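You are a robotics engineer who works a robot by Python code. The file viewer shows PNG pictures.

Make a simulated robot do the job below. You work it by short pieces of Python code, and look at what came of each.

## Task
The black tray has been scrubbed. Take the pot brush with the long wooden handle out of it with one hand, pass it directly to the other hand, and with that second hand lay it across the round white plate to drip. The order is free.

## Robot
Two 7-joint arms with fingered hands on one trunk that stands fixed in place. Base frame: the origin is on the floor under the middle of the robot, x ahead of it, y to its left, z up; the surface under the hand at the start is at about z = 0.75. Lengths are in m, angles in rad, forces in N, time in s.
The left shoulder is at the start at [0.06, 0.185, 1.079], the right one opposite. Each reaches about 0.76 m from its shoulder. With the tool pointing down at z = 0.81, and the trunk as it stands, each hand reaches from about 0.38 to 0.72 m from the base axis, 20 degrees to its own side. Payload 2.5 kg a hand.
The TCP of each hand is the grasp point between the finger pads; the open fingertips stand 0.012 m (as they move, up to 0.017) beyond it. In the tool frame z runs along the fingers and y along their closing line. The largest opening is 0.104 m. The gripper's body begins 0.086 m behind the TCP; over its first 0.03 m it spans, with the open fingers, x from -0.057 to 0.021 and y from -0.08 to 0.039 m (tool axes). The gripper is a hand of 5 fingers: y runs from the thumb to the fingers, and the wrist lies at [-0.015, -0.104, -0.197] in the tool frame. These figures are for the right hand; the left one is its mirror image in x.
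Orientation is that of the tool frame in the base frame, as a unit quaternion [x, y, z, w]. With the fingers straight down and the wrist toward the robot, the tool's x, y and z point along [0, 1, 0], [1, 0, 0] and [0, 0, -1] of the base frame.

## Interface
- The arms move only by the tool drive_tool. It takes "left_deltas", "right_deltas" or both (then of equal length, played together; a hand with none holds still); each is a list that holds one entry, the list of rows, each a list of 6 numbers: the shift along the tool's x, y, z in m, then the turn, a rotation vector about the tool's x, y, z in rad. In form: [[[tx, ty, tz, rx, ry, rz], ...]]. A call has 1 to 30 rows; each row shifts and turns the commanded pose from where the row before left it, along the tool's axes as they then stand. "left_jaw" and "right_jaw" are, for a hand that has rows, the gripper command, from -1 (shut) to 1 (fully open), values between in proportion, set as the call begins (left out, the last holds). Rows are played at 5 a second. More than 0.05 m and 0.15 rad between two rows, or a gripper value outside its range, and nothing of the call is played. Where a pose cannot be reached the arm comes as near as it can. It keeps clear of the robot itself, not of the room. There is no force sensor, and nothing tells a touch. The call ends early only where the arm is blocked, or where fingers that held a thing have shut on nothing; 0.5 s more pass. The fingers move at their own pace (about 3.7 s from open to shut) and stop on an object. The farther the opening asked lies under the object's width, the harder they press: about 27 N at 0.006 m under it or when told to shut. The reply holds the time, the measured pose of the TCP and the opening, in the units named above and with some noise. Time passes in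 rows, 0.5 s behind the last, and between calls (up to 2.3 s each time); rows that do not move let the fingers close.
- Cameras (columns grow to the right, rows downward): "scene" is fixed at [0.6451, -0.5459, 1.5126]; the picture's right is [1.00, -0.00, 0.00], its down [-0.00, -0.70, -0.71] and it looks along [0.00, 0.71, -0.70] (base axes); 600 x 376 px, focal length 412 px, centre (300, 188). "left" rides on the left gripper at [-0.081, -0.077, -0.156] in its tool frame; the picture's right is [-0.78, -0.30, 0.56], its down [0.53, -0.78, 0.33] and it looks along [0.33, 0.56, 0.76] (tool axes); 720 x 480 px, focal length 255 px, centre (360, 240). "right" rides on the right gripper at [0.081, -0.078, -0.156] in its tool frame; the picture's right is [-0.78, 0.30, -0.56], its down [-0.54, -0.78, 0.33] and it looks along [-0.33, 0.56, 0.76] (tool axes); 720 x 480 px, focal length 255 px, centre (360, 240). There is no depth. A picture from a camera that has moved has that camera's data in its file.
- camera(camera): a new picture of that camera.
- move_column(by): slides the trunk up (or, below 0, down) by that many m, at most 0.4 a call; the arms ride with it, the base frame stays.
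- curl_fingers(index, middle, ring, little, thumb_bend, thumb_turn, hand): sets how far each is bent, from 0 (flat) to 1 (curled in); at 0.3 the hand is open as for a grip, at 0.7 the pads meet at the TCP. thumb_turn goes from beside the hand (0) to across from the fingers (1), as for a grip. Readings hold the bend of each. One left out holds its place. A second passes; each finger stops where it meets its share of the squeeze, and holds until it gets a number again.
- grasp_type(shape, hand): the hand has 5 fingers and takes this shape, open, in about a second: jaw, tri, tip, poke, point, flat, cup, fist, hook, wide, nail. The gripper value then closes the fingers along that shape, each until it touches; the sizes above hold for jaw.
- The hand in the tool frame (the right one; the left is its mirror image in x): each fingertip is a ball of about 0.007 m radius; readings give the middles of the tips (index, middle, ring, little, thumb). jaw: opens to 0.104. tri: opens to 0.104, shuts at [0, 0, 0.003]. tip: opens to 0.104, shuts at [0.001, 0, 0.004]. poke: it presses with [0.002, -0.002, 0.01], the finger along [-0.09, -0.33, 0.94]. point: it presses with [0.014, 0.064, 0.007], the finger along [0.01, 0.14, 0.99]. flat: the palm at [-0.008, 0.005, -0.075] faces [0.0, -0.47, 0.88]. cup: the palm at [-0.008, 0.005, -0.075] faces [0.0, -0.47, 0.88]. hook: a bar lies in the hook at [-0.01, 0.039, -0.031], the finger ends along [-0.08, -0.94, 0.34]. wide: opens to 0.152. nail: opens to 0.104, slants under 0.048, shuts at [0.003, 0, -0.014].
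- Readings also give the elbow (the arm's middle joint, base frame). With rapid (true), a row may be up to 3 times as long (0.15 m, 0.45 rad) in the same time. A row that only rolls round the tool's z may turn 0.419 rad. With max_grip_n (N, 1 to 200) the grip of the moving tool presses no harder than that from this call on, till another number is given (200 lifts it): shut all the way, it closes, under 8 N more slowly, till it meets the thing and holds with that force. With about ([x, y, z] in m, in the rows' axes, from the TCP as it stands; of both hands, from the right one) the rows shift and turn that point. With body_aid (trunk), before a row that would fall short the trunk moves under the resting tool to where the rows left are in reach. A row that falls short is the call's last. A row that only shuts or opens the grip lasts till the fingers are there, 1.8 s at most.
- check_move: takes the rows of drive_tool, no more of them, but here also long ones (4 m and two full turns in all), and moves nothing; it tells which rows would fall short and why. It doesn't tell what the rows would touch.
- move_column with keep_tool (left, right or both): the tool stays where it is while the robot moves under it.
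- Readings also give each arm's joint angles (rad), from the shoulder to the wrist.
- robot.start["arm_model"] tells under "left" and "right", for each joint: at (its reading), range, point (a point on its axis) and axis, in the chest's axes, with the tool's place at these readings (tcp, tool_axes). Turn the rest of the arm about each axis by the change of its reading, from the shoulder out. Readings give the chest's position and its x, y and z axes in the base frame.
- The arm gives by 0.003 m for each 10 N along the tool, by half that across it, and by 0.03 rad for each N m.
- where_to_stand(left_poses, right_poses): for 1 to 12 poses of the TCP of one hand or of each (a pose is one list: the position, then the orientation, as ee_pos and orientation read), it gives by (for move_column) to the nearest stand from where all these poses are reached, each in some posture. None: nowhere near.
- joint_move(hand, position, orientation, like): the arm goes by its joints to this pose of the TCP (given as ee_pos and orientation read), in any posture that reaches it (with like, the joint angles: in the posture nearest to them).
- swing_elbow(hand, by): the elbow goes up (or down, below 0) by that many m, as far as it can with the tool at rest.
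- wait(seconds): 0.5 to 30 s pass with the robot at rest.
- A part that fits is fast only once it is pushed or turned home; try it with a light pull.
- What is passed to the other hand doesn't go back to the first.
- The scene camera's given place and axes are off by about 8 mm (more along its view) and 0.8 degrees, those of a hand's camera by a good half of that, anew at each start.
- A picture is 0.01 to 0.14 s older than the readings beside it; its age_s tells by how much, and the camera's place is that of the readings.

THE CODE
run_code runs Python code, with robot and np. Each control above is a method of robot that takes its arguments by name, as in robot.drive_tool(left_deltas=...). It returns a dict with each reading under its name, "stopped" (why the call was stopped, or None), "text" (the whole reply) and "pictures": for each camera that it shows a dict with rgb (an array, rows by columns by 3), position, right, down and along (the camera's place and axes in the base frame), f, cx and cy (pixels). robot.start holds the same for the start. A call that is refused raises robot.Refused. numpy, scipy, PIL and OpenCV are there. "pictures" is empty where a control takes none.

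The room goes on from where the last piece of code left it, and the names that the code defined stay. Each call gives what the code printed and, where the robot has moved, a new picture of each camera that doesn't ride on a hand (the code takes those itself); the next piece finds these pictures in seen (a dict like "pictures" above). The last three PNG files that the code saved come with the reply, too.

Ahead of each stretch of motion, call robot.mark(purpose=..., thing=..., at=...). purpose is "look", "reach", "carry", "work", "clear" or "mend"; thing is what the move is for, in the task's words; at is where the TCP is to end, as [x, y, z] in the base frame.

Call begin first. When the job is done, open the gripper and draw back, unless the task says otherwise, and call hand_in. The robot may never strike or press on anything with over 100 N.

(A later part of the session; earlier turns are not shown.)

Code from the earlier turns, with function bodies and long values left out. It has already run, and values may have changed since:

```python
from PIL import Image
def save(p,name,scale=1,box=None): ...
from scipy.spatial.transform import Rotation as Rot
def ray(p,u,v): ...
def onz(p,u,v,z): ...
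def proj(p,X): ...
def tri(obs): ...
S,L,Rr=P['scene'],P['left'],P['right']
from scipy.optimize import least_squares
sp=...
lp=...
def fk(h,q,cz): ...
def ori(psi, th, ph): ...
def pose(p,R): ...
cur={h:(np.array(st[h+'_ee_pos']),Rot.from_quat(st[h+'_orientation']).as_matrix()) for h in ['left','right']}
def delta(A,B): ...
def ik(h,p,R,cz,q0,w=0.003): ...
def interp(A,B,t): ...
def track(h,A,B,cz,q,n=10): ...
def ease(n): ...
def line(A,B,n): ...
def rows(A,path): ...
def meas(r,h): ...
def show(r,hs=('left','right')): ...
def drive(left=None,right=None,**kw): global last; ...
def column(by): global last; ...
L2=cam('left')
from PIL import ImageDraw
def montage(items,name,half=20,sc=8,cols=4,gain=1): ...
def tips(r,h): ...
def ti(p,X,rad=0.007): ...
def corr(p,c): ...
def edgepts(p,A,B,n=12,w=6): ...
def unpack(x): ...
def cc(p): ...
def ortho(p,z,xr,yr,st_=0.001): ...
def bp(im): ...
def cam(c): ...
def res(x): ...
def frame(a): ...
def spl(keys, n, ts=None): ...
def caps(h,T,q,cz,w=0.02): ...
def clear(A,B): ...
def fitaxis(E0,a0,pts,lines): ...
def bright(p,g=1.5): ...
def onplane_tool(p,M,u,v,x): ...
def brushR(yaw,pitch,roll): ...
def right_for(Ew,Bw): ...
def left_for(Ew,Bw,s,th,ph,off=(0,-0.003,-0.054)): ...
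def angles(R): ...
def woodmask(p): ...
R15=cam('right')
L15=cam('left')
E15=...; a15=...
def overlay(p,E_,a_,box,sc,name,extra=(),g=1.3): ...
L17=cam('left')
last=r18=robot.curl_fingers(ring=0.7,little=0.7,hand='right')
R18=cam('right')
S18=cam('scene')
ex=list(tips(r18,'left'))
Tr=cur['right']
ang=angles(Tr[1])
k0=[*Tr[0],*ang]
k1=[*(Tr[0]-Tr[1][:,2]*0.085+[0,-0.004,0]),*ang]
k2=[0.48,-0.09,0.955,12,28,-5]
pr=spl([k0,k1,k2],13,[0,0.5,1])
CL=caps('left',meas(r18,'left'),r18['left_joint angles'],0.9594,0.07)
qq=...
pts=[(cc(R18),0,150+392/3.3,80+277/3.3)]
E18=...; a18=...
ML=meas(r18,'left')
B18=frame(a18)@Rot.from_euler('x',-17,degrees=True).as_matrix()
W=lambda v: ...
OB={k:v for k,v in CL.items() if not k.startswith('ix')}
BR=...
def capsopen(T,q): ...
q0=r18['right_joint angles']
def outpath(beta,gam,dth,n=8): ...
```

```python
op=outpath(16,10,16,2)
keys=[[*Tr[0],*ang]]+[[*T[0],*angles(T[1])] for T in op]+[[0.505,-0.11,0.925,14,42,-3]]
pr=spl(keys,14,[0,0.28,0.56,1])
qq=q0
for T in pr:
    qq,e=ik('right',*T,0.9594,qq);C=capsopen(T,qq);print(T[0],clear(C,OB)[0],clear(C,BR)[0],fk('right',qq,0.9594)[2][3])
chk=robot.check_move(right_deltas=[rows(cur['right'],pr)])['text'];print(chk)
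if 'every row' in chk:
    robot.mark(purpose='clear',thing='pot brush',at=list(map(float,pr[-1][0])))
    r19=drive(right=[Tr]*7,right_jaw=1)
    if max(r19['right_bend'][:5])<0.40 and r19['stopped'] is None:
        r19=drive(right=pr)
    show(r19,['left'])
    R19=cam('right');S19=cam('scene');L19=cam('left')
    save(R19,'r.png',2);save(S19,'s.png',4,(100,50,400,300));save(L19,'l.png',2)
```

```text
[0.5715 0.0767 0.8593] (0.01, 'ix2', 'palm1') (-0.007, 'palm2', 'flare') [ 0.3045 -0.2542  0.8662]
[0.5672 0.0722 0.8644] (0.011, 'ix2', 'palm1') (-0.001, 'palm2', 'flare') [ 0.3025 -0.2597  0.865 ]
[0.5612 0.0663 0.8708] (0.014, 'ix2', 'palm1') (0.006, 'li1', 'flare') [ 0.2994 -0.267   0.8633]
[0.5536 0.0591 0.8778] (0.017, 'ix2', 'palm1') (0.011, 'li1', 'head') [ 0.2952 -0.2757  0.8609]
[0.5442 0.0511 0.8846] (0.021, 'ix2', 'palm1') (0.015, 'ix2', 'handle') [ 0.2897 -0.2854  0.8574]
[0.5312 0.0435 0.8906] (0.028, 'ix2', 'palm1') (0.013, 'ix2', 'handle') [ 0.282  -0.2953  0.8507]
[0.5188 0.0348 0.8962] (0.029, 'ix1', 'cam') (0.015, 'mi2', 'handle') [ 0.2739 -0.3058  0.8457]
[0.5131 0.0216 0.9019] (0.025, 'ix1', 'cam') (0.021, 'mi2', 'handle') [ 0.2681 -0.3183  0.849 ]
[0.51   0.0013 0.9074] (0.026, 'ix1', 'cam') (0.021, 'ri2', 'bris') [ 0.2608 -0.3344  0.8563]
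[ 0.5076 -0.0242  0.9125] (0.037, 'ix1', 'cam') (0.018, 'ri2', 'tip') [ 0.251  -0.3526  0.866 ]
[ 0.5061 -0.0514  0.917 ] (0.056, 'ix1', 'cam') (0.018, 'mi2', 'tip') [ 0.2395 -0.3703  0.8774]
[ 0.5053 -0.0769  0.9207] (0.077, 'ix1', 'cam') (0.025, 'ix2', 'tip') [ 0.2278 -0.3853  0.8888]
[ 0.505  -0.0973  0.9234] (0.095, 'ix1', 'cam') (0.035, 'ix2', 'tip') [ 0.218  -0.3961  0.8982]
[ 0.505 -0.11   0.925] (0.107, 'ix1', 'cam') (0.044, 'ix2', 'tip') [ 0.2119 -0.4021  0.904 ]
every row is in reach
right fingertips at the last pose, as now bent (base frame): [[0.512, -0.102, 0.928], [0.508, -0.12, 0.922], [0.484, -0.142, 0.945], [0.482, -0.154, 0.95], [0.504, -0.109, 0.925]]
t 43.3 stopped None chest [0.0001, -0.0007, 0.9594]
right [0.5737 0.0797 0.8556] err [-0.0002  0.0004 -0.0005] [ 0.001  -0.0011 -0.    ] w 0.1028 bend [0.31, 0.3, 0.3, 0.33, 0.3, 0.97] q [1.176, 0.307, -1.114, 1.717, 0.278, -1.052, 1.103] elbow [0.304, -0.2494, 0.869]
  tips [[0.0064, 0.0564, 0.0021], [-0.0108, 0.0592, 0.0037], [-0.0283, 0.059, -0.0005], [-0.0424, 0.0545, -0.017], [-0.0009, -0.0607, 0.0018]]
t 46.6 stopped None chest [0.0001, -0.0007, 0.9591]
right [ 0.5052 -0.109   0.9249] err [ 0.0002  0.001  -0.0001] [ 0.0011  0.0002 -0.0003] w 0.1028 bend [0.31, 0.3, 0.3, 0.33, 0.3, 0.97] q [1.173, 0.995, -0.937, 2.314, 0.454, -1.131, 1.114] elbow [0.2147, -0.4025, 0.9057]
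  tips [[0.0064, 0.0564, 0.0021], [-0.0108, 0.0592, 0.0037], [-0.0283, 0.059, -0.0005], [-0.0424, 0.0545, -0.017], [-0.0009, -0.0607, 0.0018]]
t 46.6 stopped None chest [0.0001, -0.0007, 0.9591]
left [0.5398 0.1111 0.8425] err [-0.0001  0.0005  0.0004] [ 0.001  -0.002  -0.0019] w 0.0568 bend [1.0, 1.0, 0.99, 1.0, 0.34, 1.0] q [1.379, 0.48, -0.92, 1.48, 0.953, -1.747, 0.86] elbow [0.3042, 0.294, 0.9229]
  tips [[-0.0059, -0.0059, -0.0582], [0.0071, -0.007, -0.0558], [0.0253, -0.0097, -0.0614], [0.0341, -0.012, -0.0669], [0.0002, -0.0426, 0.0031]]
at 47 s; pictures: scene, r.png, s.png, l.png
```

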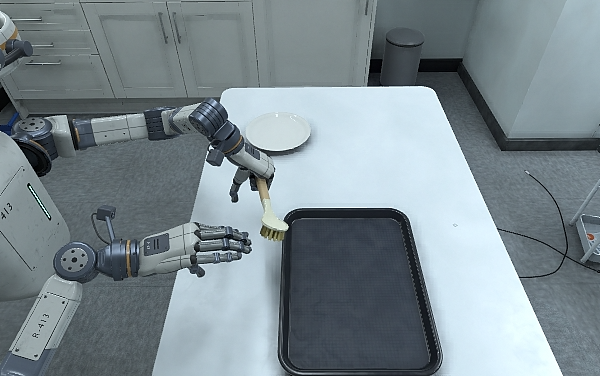

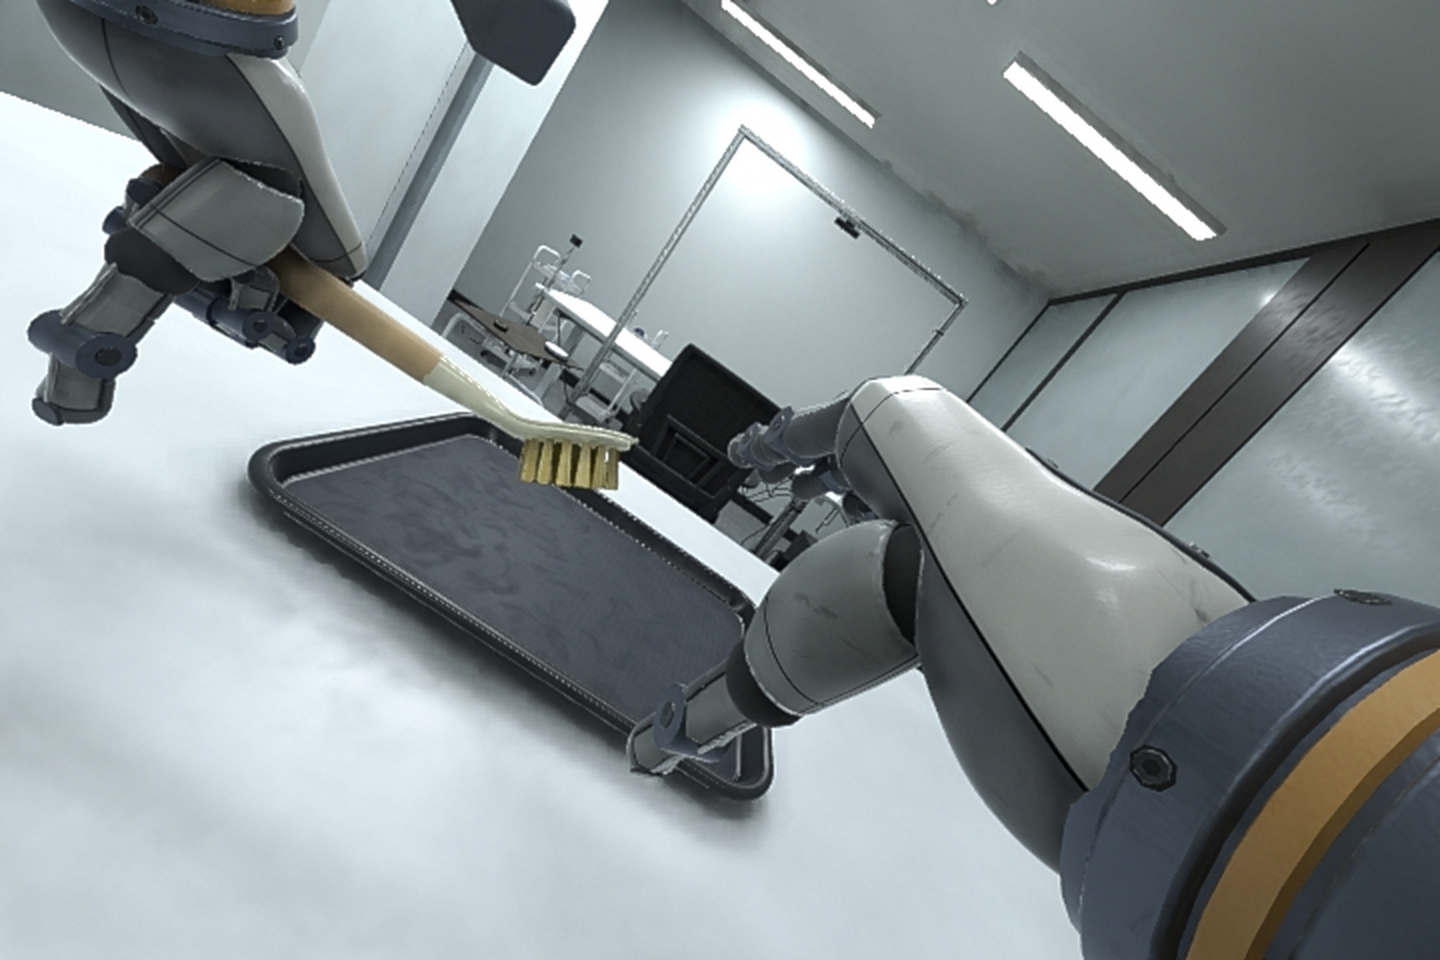

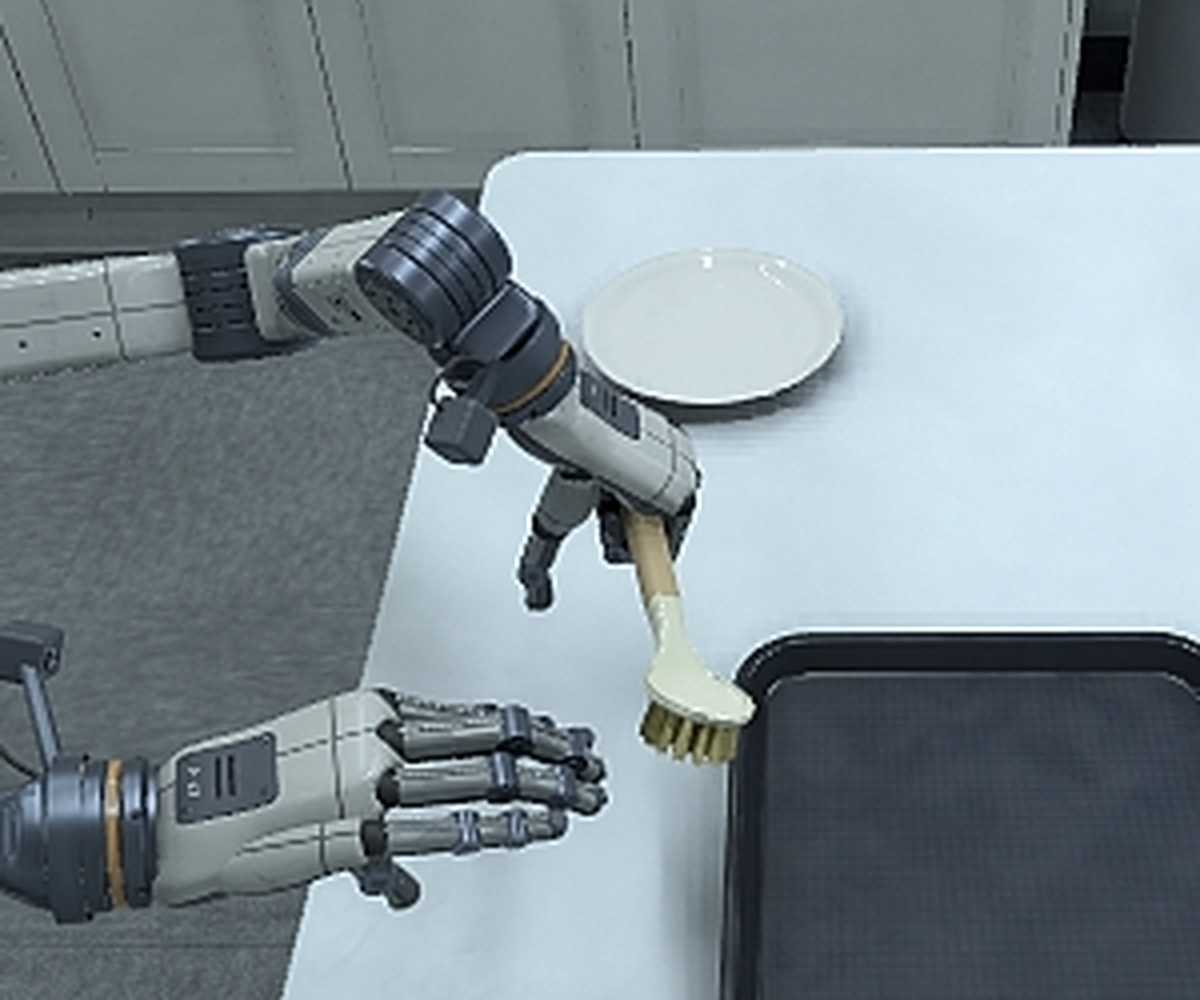

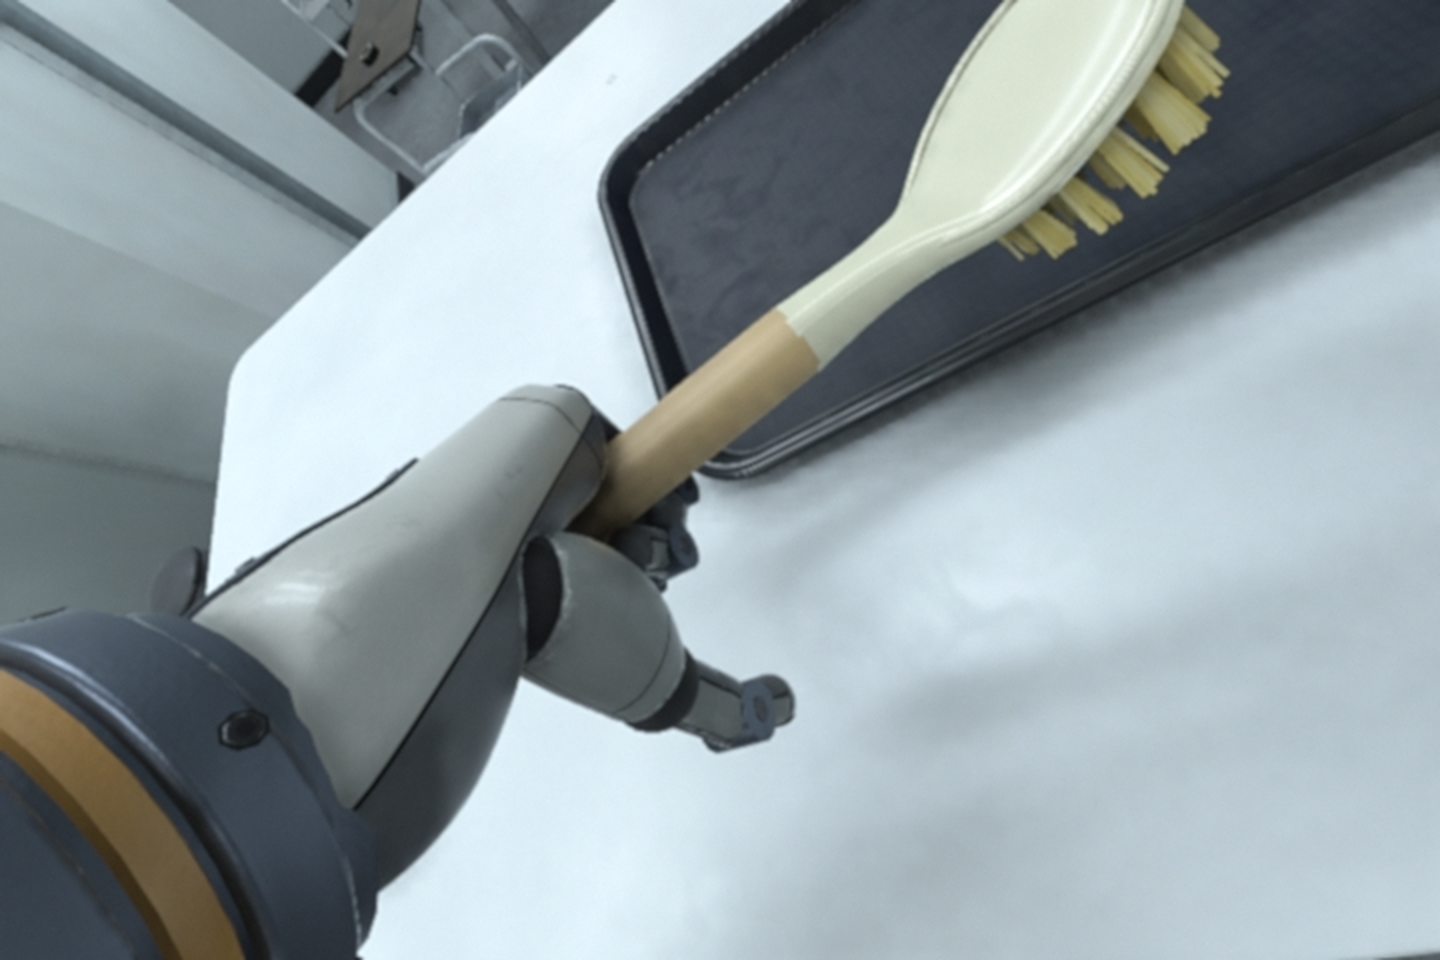

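```python
R20=cam('right');S20=cam('scene');L20=cam('left')
print((woodmask(L19)^woodmask(L20))[150:270,300:420].sum())
ML=meas(r19,'left')
pts=[(cc(R20),0.121,216.5,184.5),(cc(L20),0.121,399.7,169),(cc(S20),0.121,100+662/4,50+604/4)]
E20,a20=fitaxis(E18,a18,pts,[(cc(R20),155,142.5),(cc(L20),325,230.5),(cc(S20),100+644/4,50+525/4)])
print(E20,a20)
for s in (0,.025,.05,.1,.15): print(s,ML[1].T@(E20+a20*s-ML[0]))
print((tips(r19,'left')-E20)@frame(a20))
rp=[(u/7,80+v/7) for u,v in [(0,90),(200,152),(400,228),(600,325),(750,432),(815,505),(829,545),(795,597),(700,642),(500,678),(300,685),(100,675)]]
lp2=[(170+u/7,335+v/7) for u,v in [(600,170),(632,350),(622,520),(580,690),(490,865),(350,1005)]]
lp3=[(270+u/8,215+v/8) for u,v in [(600,182),(665,285),(695,450),(675,610),(612,785)]]
obs=[(cc(p),pp) for p,pp in ((S,sp),(L,lp),(R15,rp),(L15,lp2),(L2,lp3))]
t=np.linspace(0,2*np.pi,3000)
def res(x):
    C=np.c_[x[0]+x[3]*np.cos(t),x[1]+x[3]*np.sin(t),np.full_like(t,x[2])];out=[]
    for q,pp in obs:
        for u,v in pp:
            X=onz(q,u,v,x[2]);d=X[:2]-x[:2];dn=d/np.linalg.norm(d);Y=np.r_[x[:2]+dn*x[3],x[2]]
            tg=proj(q,Y+np.r_[-dn[1],dn[0],0]*1e-3)-proj(q,Y);tg/=np.linalg.norm(tg);e=np.array([u,v])-proj(q,Y);out.append(e[0]*tg[1]-e[1]*tg[0])
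    return out
op_=least_squares(res,[0.58,0.47,0.77,0.1]);print('plate',op_.x,op_.fun.round(1))
PLATE=op_.x
overlay(R20,E20,a20,(40,60,340,260),4,'r.png',list(tips(r19,'left')));overlay(S20,E20,a20,(220,150,310,250),9,'s.png')
for roll in (15,20,25,30):
    B=frame(a20)@Rot.from_euler('x',-roll,degrees=True).as_matrix()
    print(roll,[((proj(cc(S20),E20+B@np.array(v))-[220,150])*9).round() for v in ([.19,-.028,.008],[.19,.028,.008],[.22,0,.023],[.222,0,-.008])])
B20=frame(a20)@Rot.from_euler('x',-20,degrees=True).as_matrix()
for nm,u,v in (('rear bristle',260,240.5),('front bristle',309,244),('scraper',319,221)):
    oo,d=ray(cc(R20),u,v);oo=(oo-E20)@B20;d=d@B20;print(nm,oo-d*oo[1]/d[1])
```

```text
39
res [ 0.  -0.4  0.4 -0.3 -0.4 -1.5  0.4  0.9 -0.8  1.9]
[0.5424 0.1611 0.9119] [ 0.2341 -0.9694 -0.0733]
0 [ 0.0443 -0.0041 -0.0731]
0.025 [ 0.0198 -0.0001 -0.0701]
0.05 [-0.0046  0.0039 -0.067 ]
0.1 [-0.0536  0.0118 -0.0609]
0.15 [-0.1026  0.0198 -0.0548]
[[ 0.0507 -0.0112 -0.007 ]
 [ 0.0381 -0.0109 -0.0111]
 [ 0.0192 -0.0101 -0.0079]
 [ 0.0095 -0.0102 -0.0034]
 [ 0.0464 -0.0564 -0.0625]]
plate [0.5793 0.4722 0.7694 0.099 ] [ 0.6 -0.4  0.2 -0.1 -0.  -0.2 -0.8 -0.3 -0.1 -0.3  0.3  1.  -0.   0.6
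  0.7  0.3  0.2  0.7  0.3 -0.3 -0.   0.3 -1.5 -1.5 -1.1 -0.2  1.1  0.7
 -0.2  0.2  0.2 -0.3 -0.4  0.  -0.6 -0.4 -0.4 -0.6 -0.1  1.   0.1 -0.2
 -0.2  0.  -0.4]
15 [array([337., 680.]), array([584., 673.]), array([506., 744.]), array([475., 840.])]
20 [array([343., 672.]), array([584., 679.]), array([515., 744.]), array([472., 840.])]
25 [array([350., 665.]), array([583., 687.]), array([523., 744.]), array([469., 840.])]
30 [array([357., 659.]), array([581., 694.]), array([532., 745.]), array([466., 839.])]
rear bristle [ 0.1822  0.     -0.0216]
front bristle [0.2249 0.     0.003 ]
scraper [0.2194 0.     0.0295]
at 47 s; pictures: r.png, s.png
```

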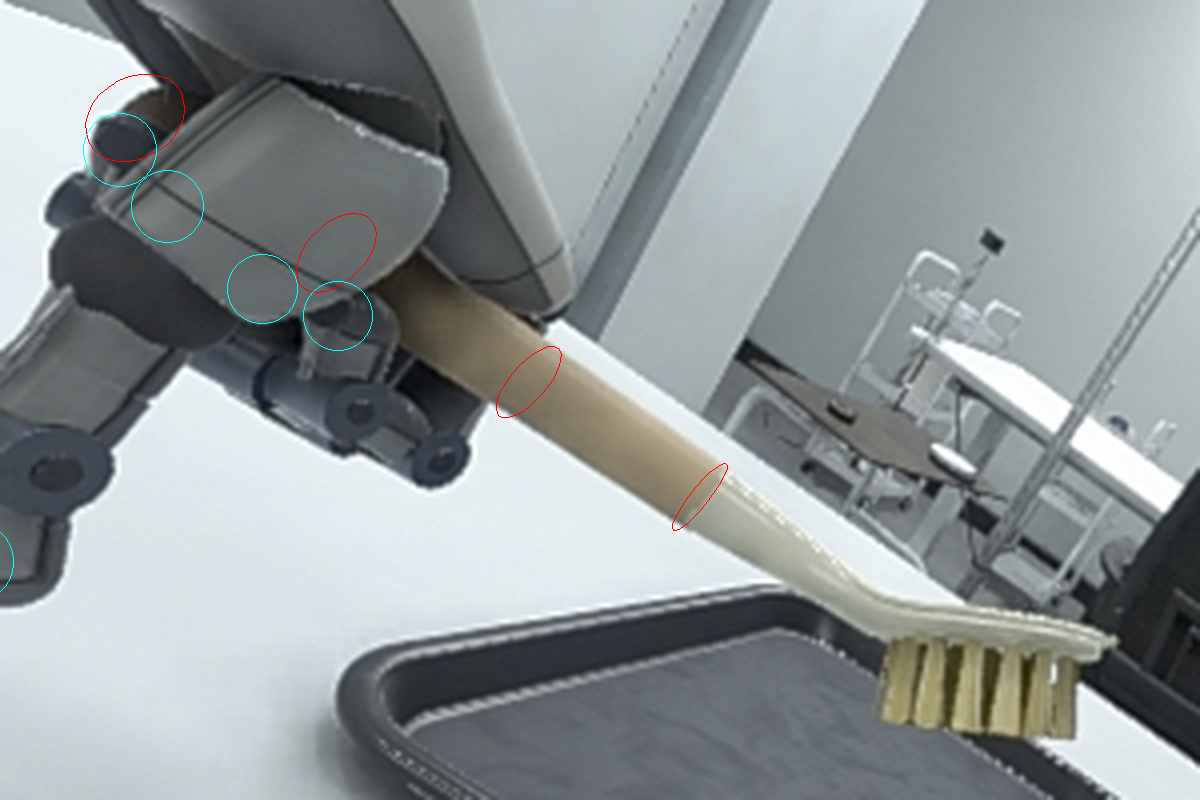

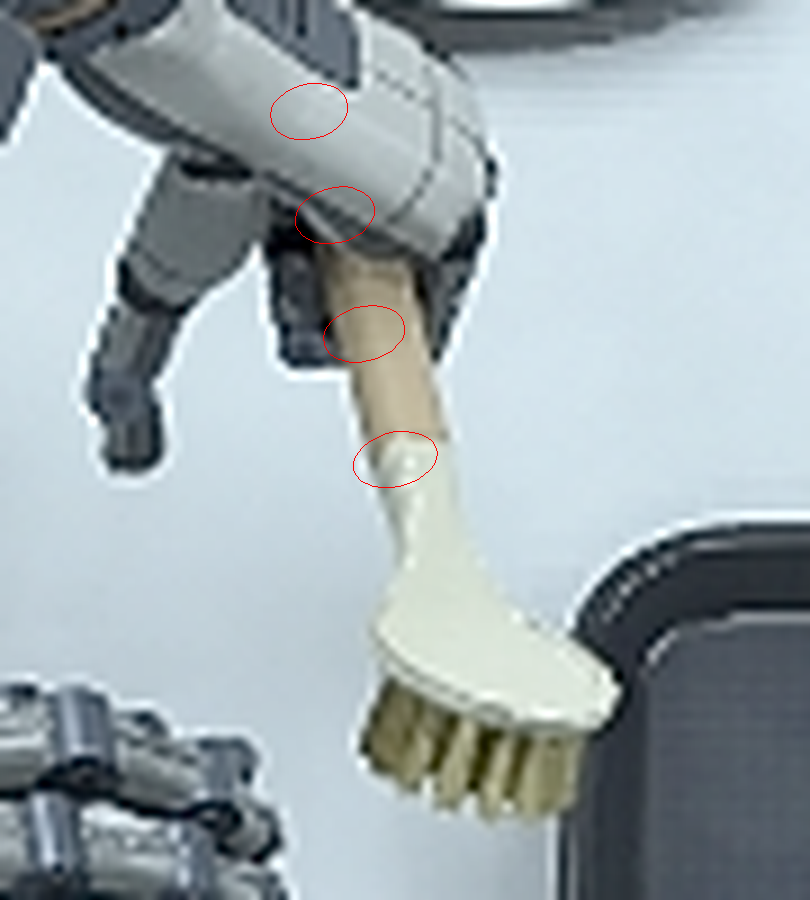

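```python
hp=[(cc(L20),[(u/2,v/2) for u,v in [(908,175),(925,120),(965,52),(1003,2),(1184,10),(1165,55),(1125,115),(1075,178),(1030,215)]]),
    (cc(S20),[(220+u/9,150+v/9) for u,v in [(370,635),(385,668),(430,702),(490,725),(605,722),(620,692),(595,655),(545,622)]])]
def headres(x,pts,lines,hp,extra):
    E_=x[:3];B=brushR(*x[3:6]);a_=B[:,0];r=[]
    for q,s,uu,vv in pts: r+=list(proj(q,E_+a_*s)-[uu,vv])
    for q,uu,vv in lines:
        oo,d=ray(q,uu,vv);m=np.cross(a_,E_-oo);m/=np.linalg.norm(m);r.append(d@m*q['f'])
    sc,uc,rad,tau=x[6:10];e1=B@[np.cos(tau),0,np.sin(tau)];e2=B[:,1];c0=E_+B@[sc,0,uc]
    ring=c0+rad*(np.cos(t)[:,None]*e1+np.sin(t)[:,None]*e2)
    for q,pp in hp:
        for uu,vv in pp:
            oo,d=ray(q,uu,vv);w=ring-oo;dd=np.linalg.norm(w-(w@d)[:,None]*d,axis=1);i=dd.argmin()
            sg=np.sign(np.linalg.norm(np.array([uu,vv])-proj(q,c0))-np.linalg.norm(proj(q,ring[i])-proj(q,c0)))
            r.append((sg*dd[i]-0.003)/0.001)
    for q,uu,vv in extra: r+=list(proj(q,c0+e1*(rad+0.006)+np.cross(e1,e2)*0.002)-[uu,vv])
    r+=[(sc-.186)/.004,(uc-.01)/.004,(rad-.025)/.002,(tau-.48)/.06]
    return r
lines=[(cc(R20),155,142.5),(cc(L20),325,230.5),(cc(S20),100+644/4,50+525/4)]
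oh=least_squares(headres,np.r_[E20,14,-4,20,.186,.01,.025,.48],args=(pts,lines,hp,[(cc(R20),318,220.5),(cc(S20),220+555/9,150+722/9)]),x_scale=[.01]*3+[3]*3+[.01]*3+[.1],diff_step=1e-4)
print(oh.x,np.round(oh.fun,1))
E20=oh.x[:3];B20=brushR(*oh.x[3:6])
for nm,u,v in (('rear bristle',260,240.5),('front bristle',309,244)):
    oo,d=ray(cc(R20),u,v);oo=(oo-E20)@B20;d=d@B20;print(nm,oo-d*oo[1]/d[1])
X,e=tri([(cc(R20),261,240),(cc(L20),510,129)]);print((X-E20)@B20,e)
EtL=ML[1].T@(E20-ML[0]);BtL=ML[1].T@B20;print(EtL,BtL)
bc=np.array([.2035,0,-.011]);ring_b=bc+0.0245*(np.cos(t[::50])[:,None]*[np.cos(.5),0,np.sin(.5)]+np.sin(t[::50])[:,None]*[0,1,0])
for psi,th,ph in [(10,5,-16),(10,5,-18),(10,5,-20),(10,8,-20),(10,10,-20),(10,10,-22)]:
    R=ori(psi,th,ph);Bw=R@BtL;Ew=np.array([0,0,0.776])+R@EtL;Z=Ew+ring_b@Bw.T
    print(psi,th,ph,'a',Bw[:,0],'roll',np.degrees(np.arctan2(-Bw[2,1],Bw[2,2])).round(1),'low',Z[Z[:,2].argmin()],Z[:,2].max().round(4),'rear',Ew+Bw@[.182,0,-.0225])
```

```text
[ 0.5404  0.1604  0.9137 15.0024 -5.4458 27.2216  0.1895  0.0121  0.0266
  0.5075] [-0.5  1.  -0.7 -0.7 -1.   0.7  0.7 -0.6  2.1  0.2 -0.9 -1.6 -1.2 -0.4
 -0.1  0.   1.6  2.4 -2.8 -2.1 -0.5  0.3 -0.2 -0.   0.9  2.3 -2.8  0.5
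 -0.1 -0.2  0.9  0.5  0.8  0.5]
rear bristle [ 0.1824  0.     -0.0206]
front bristle [0.2258 0.     0.0048]
[ 0.1807 -0.0011 -0.0214] [0.0026, 0.0026]
[ 0.0436 -0.0064 -0.0745] [[-0.9726  0.2206 -0.0734]
 [ 0.1864  0.9288  0.3203]
 [ 0.1389  0.2978 -0.9445]]
10 5 -16 a [ 0.3513 -0.8532 -0.3854] roll 9.1 low [ 0.063  -0.13    0.7661] 0.7747 rear [ 0.041  -0.1297  0.7682]
10 5 -18 a [ 0.3489 -0.8394 -0.4167] roll 8.7 low [ 0.0672 -0.1324  0.7612] 0.7686 rear [ 0.0409 -0.1293  0.7635]
10 5 -20 a [ 0.3463 -0.8246 -0.4474] roll 8.2 low [ 0.0707 -0.1354  0.7562] 0.7626 rear [ 0.0408 -0.1288  0.7588]
10 8 -20 a [ 0.3529 -0.8271 -0.4375] roll 5.1 low [ 0.0636 -0.1312  0.7583] 0.7628 rear [ 0.0393 -0.1294  0.7596]
10 10 -20 a [ 0.3571 -0.8288 -0.4307] roll 3.1 low [ 0.0557 -0.1285  0.7595] 0.763 rear [ 0.0383 -0.1297  0.7602]
10 10 -22 a [ 0.3544 -0.8135 -0.4611] roll 2.6 low [ 0.0625 -0.1313  0.7547] 0.7569 rear [ 0.0382 -0.1291  0.7555]
at 47 s; pictures: none, as the robot has not moved
```

```python
q=cc(R15)
for z in (0.752,0.755,0.758,0.761): print(z,[round(float(np.linalg.norm(onz(q,u/7,80+v/7,z)[:2]-PLATE[:2])),3) for u,v in [(100,205),(300,275),(500,370),(640,460),(700,540)]])
def laypose(psi,th,ph,z,rear,EtL,BtL):
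    R=ori(psi,th,ph);Bw=R@BtL;Cr=R@EtL+Bw@[.182,0,-.0215];gap=R@[0,-0.012,0]
    h=(Cr-gap)[:2];h/=np.linalg.norm(h)
    p=np.r_[PLATE[:2]+h*rear-Cr[:2],z]
    return (p,R),h
def surf(X):
    r=np.linalg.norm(np.atleast_2d(X)[:,:2]-PLATE[:2],axis=1);return np.interp(r,[0,.076,.083,.096,.1,.101],[.756,.756,.759,.7695,.7695,.75]),r
FL,hd=laypose(10,9,-19,0.782,0.052,EtL,BtL)
Z=FL[0]+FL[1]@EtL+ring_b@(FL[1]@BtL).T;print(FL[0],hd,'bristle gap',(Z[:,2]-surf(Z)[0]).min())
tp=FL[0]+np.array([[-.006,.02,.004],[.011,.02,.004],[.028,.03,0],[.043,.03,-.012],[0,-.031,.003]])@FL[1].T;print(tp[:,2]-surf(tp)[0],surf(tp)[1])
k0=[*cur['left'][0],*angles(cur['left'][1])]
k2=[*(FL[0]+[0,0,0.022]),10,9,-19]
k1=[0.555,0.40,0.85,9,5,-7]
pl=spl([k0,k1,k2],17,[0,0.58,1])
for T in pl:
    Z=T[0]+T[1]@EtL+ring_b@(T[1]@BtL).T;print(T[0],Z[Z[:,2].argmin()])
chk=robot.check_move(left_deltas=[rows(cur['left'],pl+[FL])])['text'];print(chk)
if 'every row' in chk:
    robot.mark(purpose='carry',thing='pot brush',at=list(map(float,FL[0])))
    last=robot.curl_fingers(thumb_bend=0.52,hand='left');show(last,['left'])
    r21=drive(left=pl)
    R21=cam('right');S21=cam('scene');L21=cam('left')
    save(S21,'s.png',7,(190,40,340,170));save(L21,'l.png',2);save(R21,'r.png',1.5)
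```

```text
0.752 [0.11, 0.106, 0.099, 0.093, 0.087]
0.755 [0.102, 0.099, 0.093, 0.089, 0.086]
0.758 [0.094, 0.092, 0.087, 0.085, 0.084]
0.761 [0.086, 0.085, 0.082, 0.082, 0.084]
[0.5593 0.554  0.782 ] [ 0.3675 -0.93  ] bristle gap 0.0004914671250239033
[0.0215 0.0154 0.0456 0.0616 0.007 ] [0.08   0.0959 0.1116 0.1214 0.0936]
[0.5407 0.1233 0.843 ] [ 0.5989 -0.0063  0.8708]
[0.5419 0.1437 0.8442] [0.6004 0.0141 0.8718]
[0.5435 0.1702 0.8457] [0.6    0.0418 0.8726]
[0.5453 0.2015 0.8471] [0.6022 0.0731 0.8729]
[0.5473 0.2362 0.8483] [0.6045 0.1076 0.8727]
[0.5493 0.2729 0.8491] [0.6045 0.145  0.8715]
[0.5512 0.3104 0.8497] [0.6067 0.1822 0.8696]
[0.5529 0.3475 0.8499] [0.6087 0.219  0.8668]
[0.5544 0.3832 0.85  ] [0.6078 0.255  0.8634]
[0.5556 0.4167 0.8494] [0.6092 0.2883 0.859 ]
[0.5566 0.4476 0.845 ] [0.6103 0.319  0.8505]
[0.5575 0.4753 0.8379] [0.6113 0.3466 0.8391]
[0.5582 0.4994 0.8294] [0.612  0.3707 0.8263]
[0.5587 0.5195 0.8209] [0.6126 0.391  0.8139]
[0.559  0.5355 0.8134] [0.6154 0.4066 0.803 ]
[0.5592 0.5471 0.8076] [0.6155 0.4184 0.7946]
[0.5593 0.554  0.804 ] [0.618  0.4247 0.7893]
every row is in reach
left fingertips at the last pose, as now bent (base frame): [[0.548, 0.528, 0.834], [0.545, 0.542, 0.838], [0.539, 0.555, 0.848], [0.535, 0.562, 0.855], [0.517, 0.55, 0.774]]
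t 47.9 stopped None chest [0.0001, -0.0007, 0.9591]
left [0.5397 0.1111 0.8424] err [-0.0002  0.0005  0.0003] [ 0.0025 -0.0033 -0.0018] w 0.0515 bend [1.0, 1.0, 0.99, 1.0, 0.44, 1.0] q [1.379, 0.48, -0.92, 1.48, 0.953, -1.747, 0.86] elbow [0.3042, 0.294, 0.9229]
  tips [[-0.0059, -0.0059, -0.0582], [0.0093, -0.0071, -0.0582], [0.0253, -0.0097, -0.0614], [0.0338, -0.0122, -0.0679], [0.0125, -0.0302, 0.0012]]
t 51.8 stopped None chest [0.0003, -0.0003, 0.9588]
left [0.5601 0.5534 0.8044] err [ 0.0008 -0.0006  0.0004] [0.001  0.0009 0.0002] w 0.0522 bend [1.0, 1.0, 0.99, 1.0, 0.45, 1.0] q [1.168, 1.098, -0.777, 1.025, 0.932, -1.012, -0.124] elbow [0.1905, 0.4184, 0.9166]
  tips [[-0.0067, -0.0059, -0.0582], [0.0099, -0.0072, -0.0583], [0.0253, -0.0097, -0.0614], [0.0338, -0.0122, -0.0679], [0.0117, -0.0288, 0.0008]]
at 52 s; pictures: scene, s.png, l.png, r.png
```

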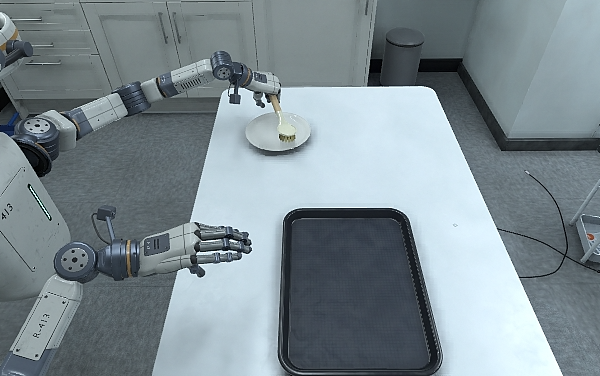

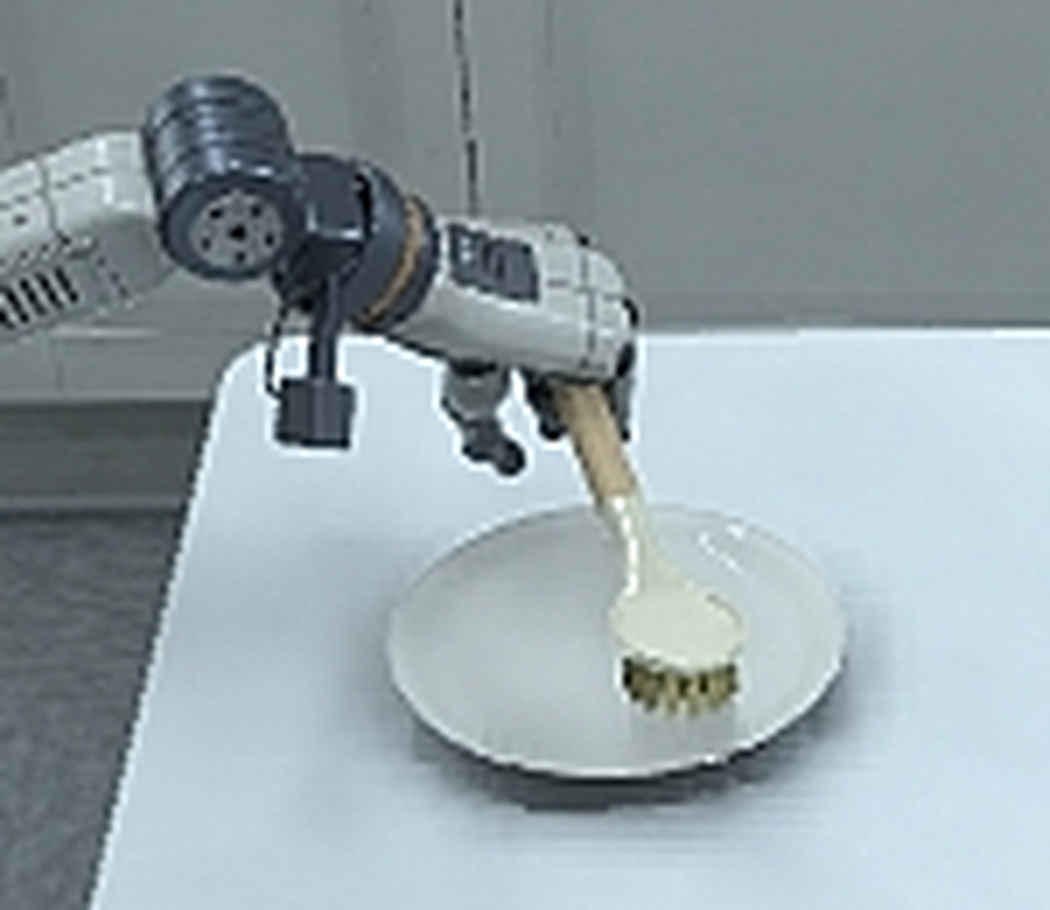

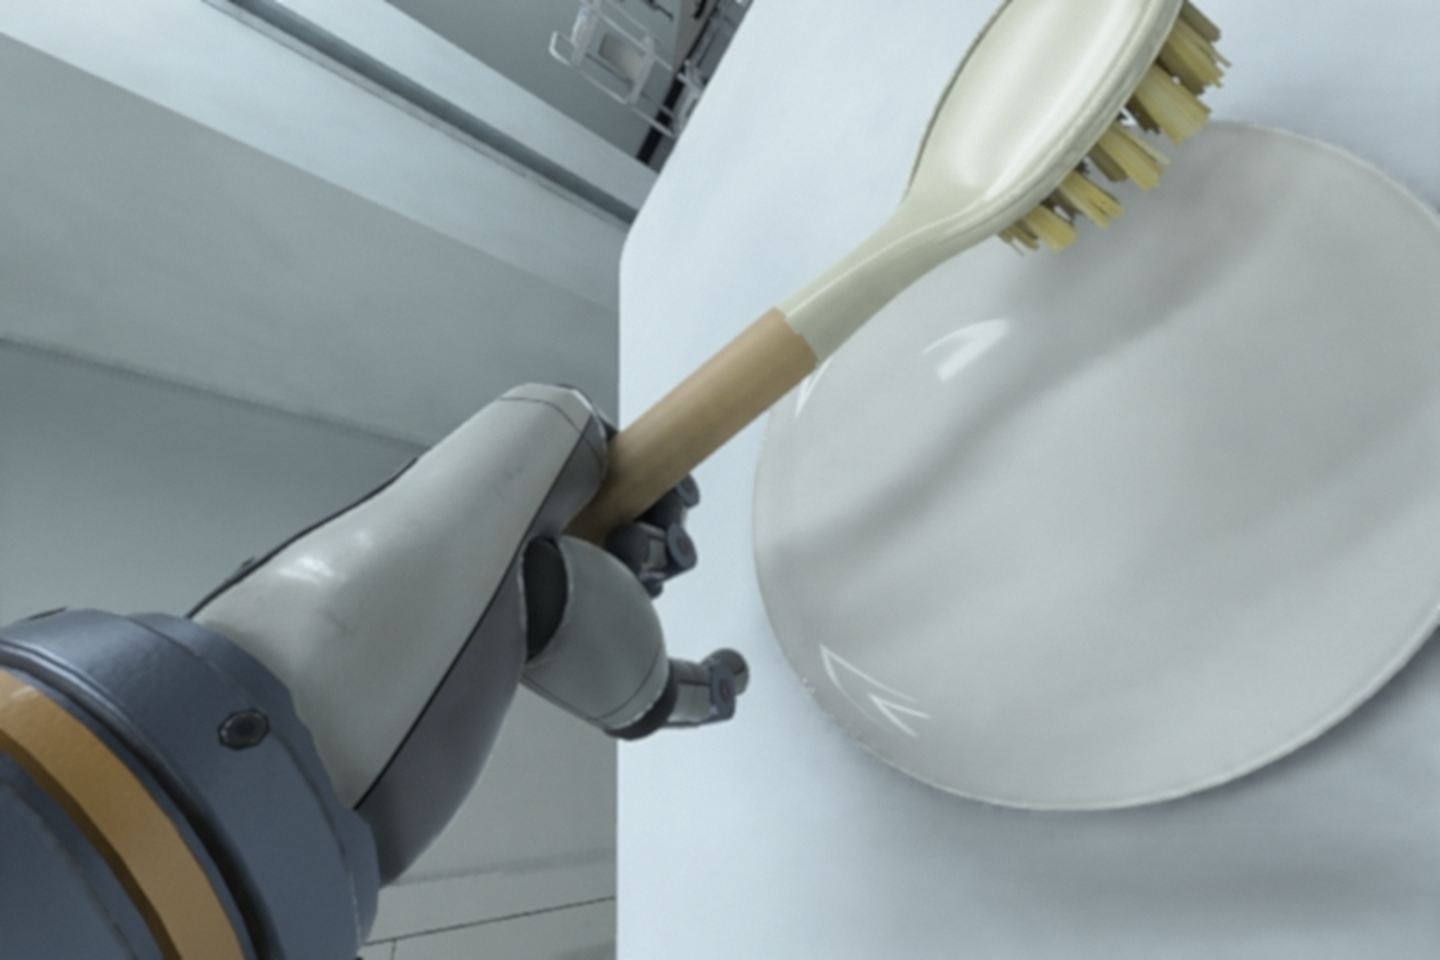

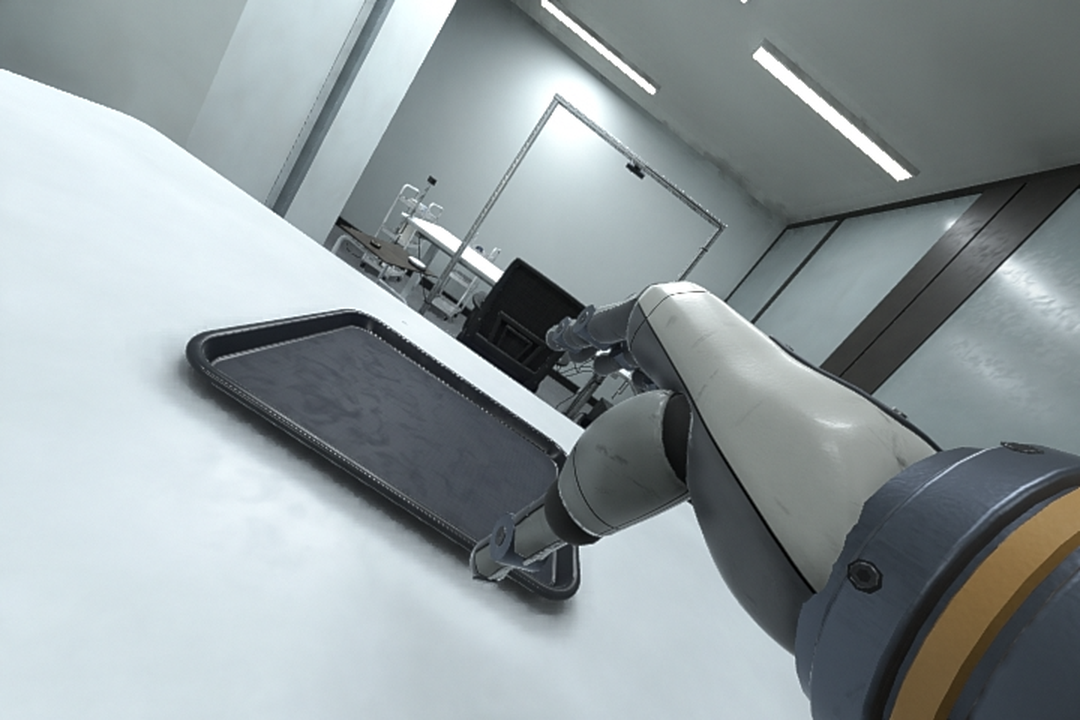

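```python
lp4=[(u/2,v/2) for u,v in [(1220,121),(1300,134),(1380,168),(1436,208),(1436,628),(1350,715),(1250,775),(1150,804),(1060,810),(950,794),(860,745),(790,665),(757,570),(754,490),(770,415),(880,310),(940,267)]]
obs.append((cc(L21),lp4))
op2=least_squares(res,PLATE);print(op2.x,op2.fun.round(1))
obs_all=obs;obs=[(cc(L21),lp4)]
op3=least_squares(lambda x:res(np.r_[x,0.099]),PLATE[:3]);print(op3.x,op3.fun.round(1));obs=obs_all
ML=meas(r21,'left');Ew=ML[0]+ML[1]@EtL;Bw=ML[1]@BtL
def draw(p,polys,box,sc,name):
    q=cc(p);im=Image.fromarray(np.array(p['rgb']).astype(np.uint8)).crop(box);im=im.resize((int(im.width*sc),int(im.height*sc)),Image.LANCZOS);d=ImageDraw.Draw(im)
    for X in polys: d.line([tuple(x) for x in (proj(q,X)-box[:2])*sc],fill='red')
    im.save(name)
circ=lambda P_:np.c_[P_[0]+P_[3]*np.cos(t[::30]),P_[1]+P_[3]*np.sin(t[::30]),np.full(100,P_[2])]
polys=[Ew+ring_b@Bw.T,np.array([Ew,Ew+Bw[:,0]*.121]),circ(PLATE)]
draw(S21,polys,(230,70,330,170),10,'s.png');draw(L21,polys,(250,0,720,420),2.3,'l.png')
```

```text
[0.5781 0.4745 0.7664 0.0988] [ 0.7 -0.   0.5  0.1  0.1 -0.3 -1.3 -0.8 -0.6 -0.7 -0.   0.8 -0.8 -0.4
 -0.6 -1.1 -1.1 -0.2  0.1 -0.1  0.6  1.2 -3.5 -3.5 -3.1 -2.5 -1.5 -2.3
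 -3.1 -1.2  0.3  0.7  1.1  1.8 -0.8 -0.2  0.   0.   0.7  1.7 -1.1 -0.8
 -0.2  0.5  0.5 -2.5 -2.2 -1.8 -2.4  2.8  1.9  0.5  0.4  0.1 -2.6 -3.1
 -3.4 -3.1 -3.5 -3.7 18.1 24. ]
[0.5782 0.4744 0.7645] [-4.1 -3.7 -2.8 -3.   4.3  3.   1.1  0.6 -0.2 -3.5 -4.3 -4.8 -4.6 -5.
 -5.3 16.5 22.3]
at 52 s; pictures: s.png, l.png
```

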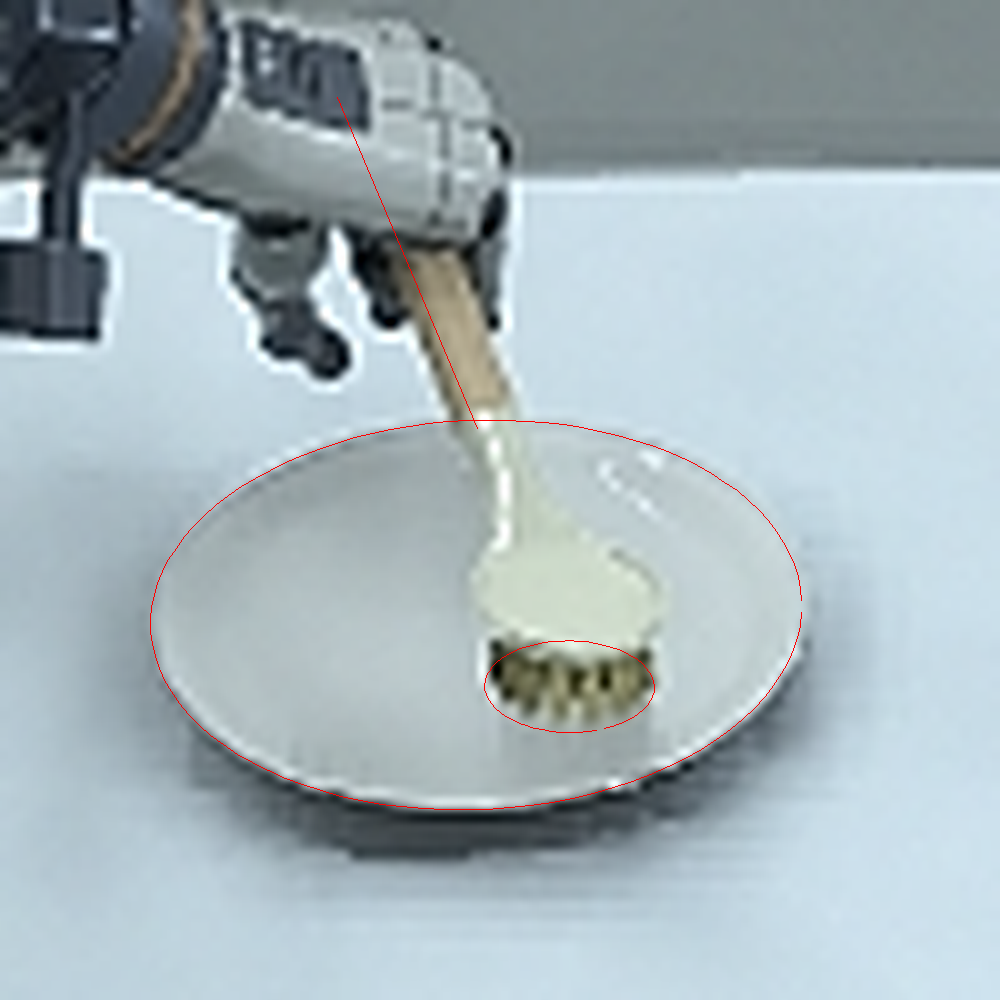

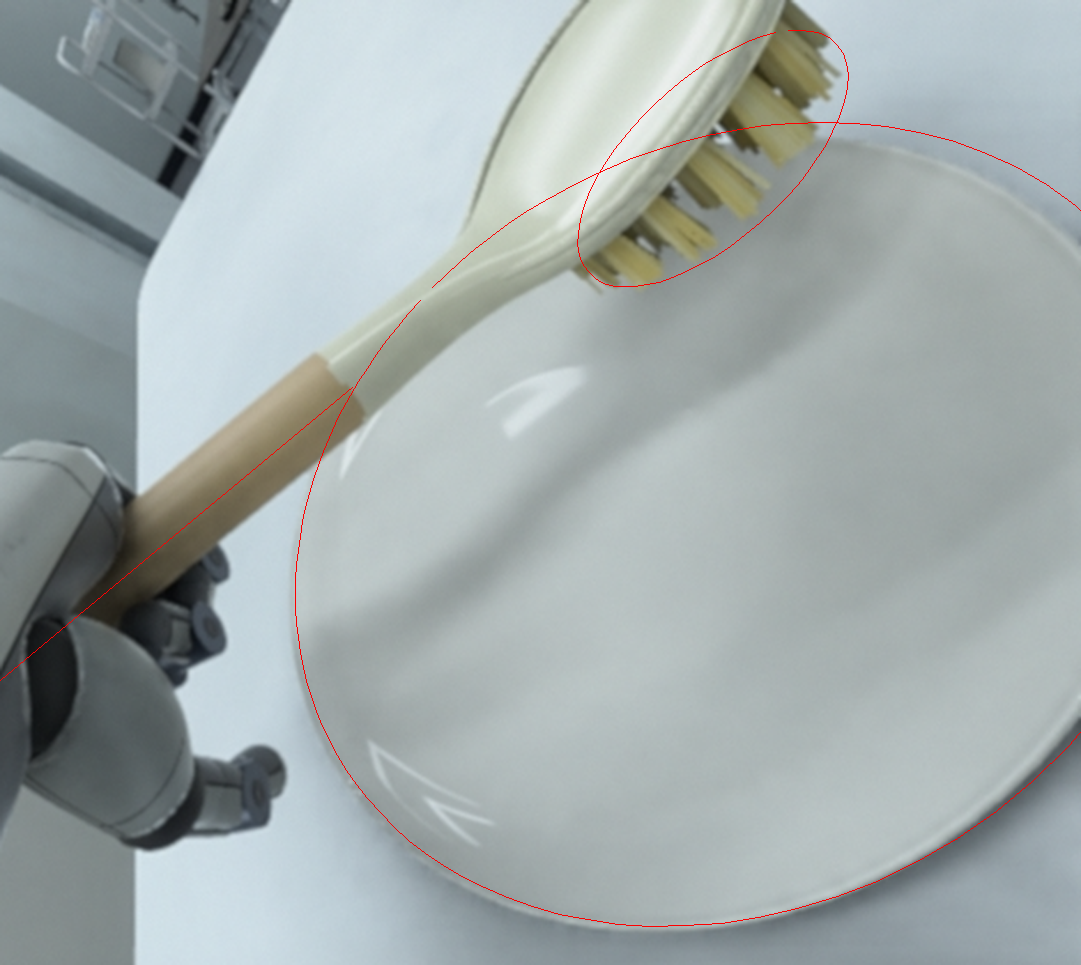

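```python
obs[-1]=(cc(L21),lp4[:-2])
op2=least_squares(res,PLATE);print(op2.x,np.abs(op2.fun).max());PLATE=op2.x
FL,hd=laypose(10,10,-20,0.7795,0.051,EtL,BtL);print(FL[0])
robot.mark(purpose='carry',thing='pot brush',at=list(map(float,FL[0])))
r22=drive(left=line(cur['left'],FL,6))
L22=cam('left')
last=r23=robot.curl_fingers(ring=0.5,little=0.5,hand='left');show(last,['left'])
S23=cam('scene');L23=cam('left')
draw(S23,[circ(PLATE)],(230,70,330,170),10,'s.png');draw(L22,[circ(PLATE)],(250,0,720,420),2,'l0.png');draw(L23,[circ(PLATE)],(250,0,720,420),2,'l.png')
```

```text
[0.5798 0.4759 0.7675 0.1005] 1.62177082795227
[0.5598 0.5585 0.7795]
t 53.5 stopped None chest [0.0003, -0.0003, 0.9588]
left [0.5591 0.5589 0.7803] err [-0.0007  0.0004  0.0008] [-0.0026  0.0035  0.0021] w 0.0521 bend [1.0, 1.0, 0.99, 1.0, 0.45, 1.0] q [1.087, 1.114, -0.777, 1.033, 0.932, -0.918, -0.11] elbow [0.1825, 0.4214, 0.9108]
  tips [[-0.0067, -0.0059, -0.0582], [0.0099, -0.0072, -0.0583], [0.0253, -0.0097, -0.0614], [0.0338, -0.0122, -0.0679], [0.0117, -0.0288, 0.0008]]
t 54.8 stopped None chest [0.0003, -0.0003, 0.9588]
left [0.5592 0.5594 0.7799] err [-0.0006  0.0009  0.0004] [-0.0026  0.0035  0.0021] w 0.0531 bend [1.0, 1.0, 0.8, 0.83, 0.45, 1.0] q [1.087, 1.114, -0.778, 1.033, 0.93, -0.918, -0.108] elbow [0.1808, 0.4201, 0.9095]
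  tips [[-0.0053, -0.0067, -0.0605], [0.0099, -0.0072, -0.0583], [0.0279, -0.0002, -0.0281], [0.0366, -0.0051, -0.0382], [0.0162, -0.0272, 0.0015]]
at 55 s; pictures: scene, s.png, l0.png, l.png
```

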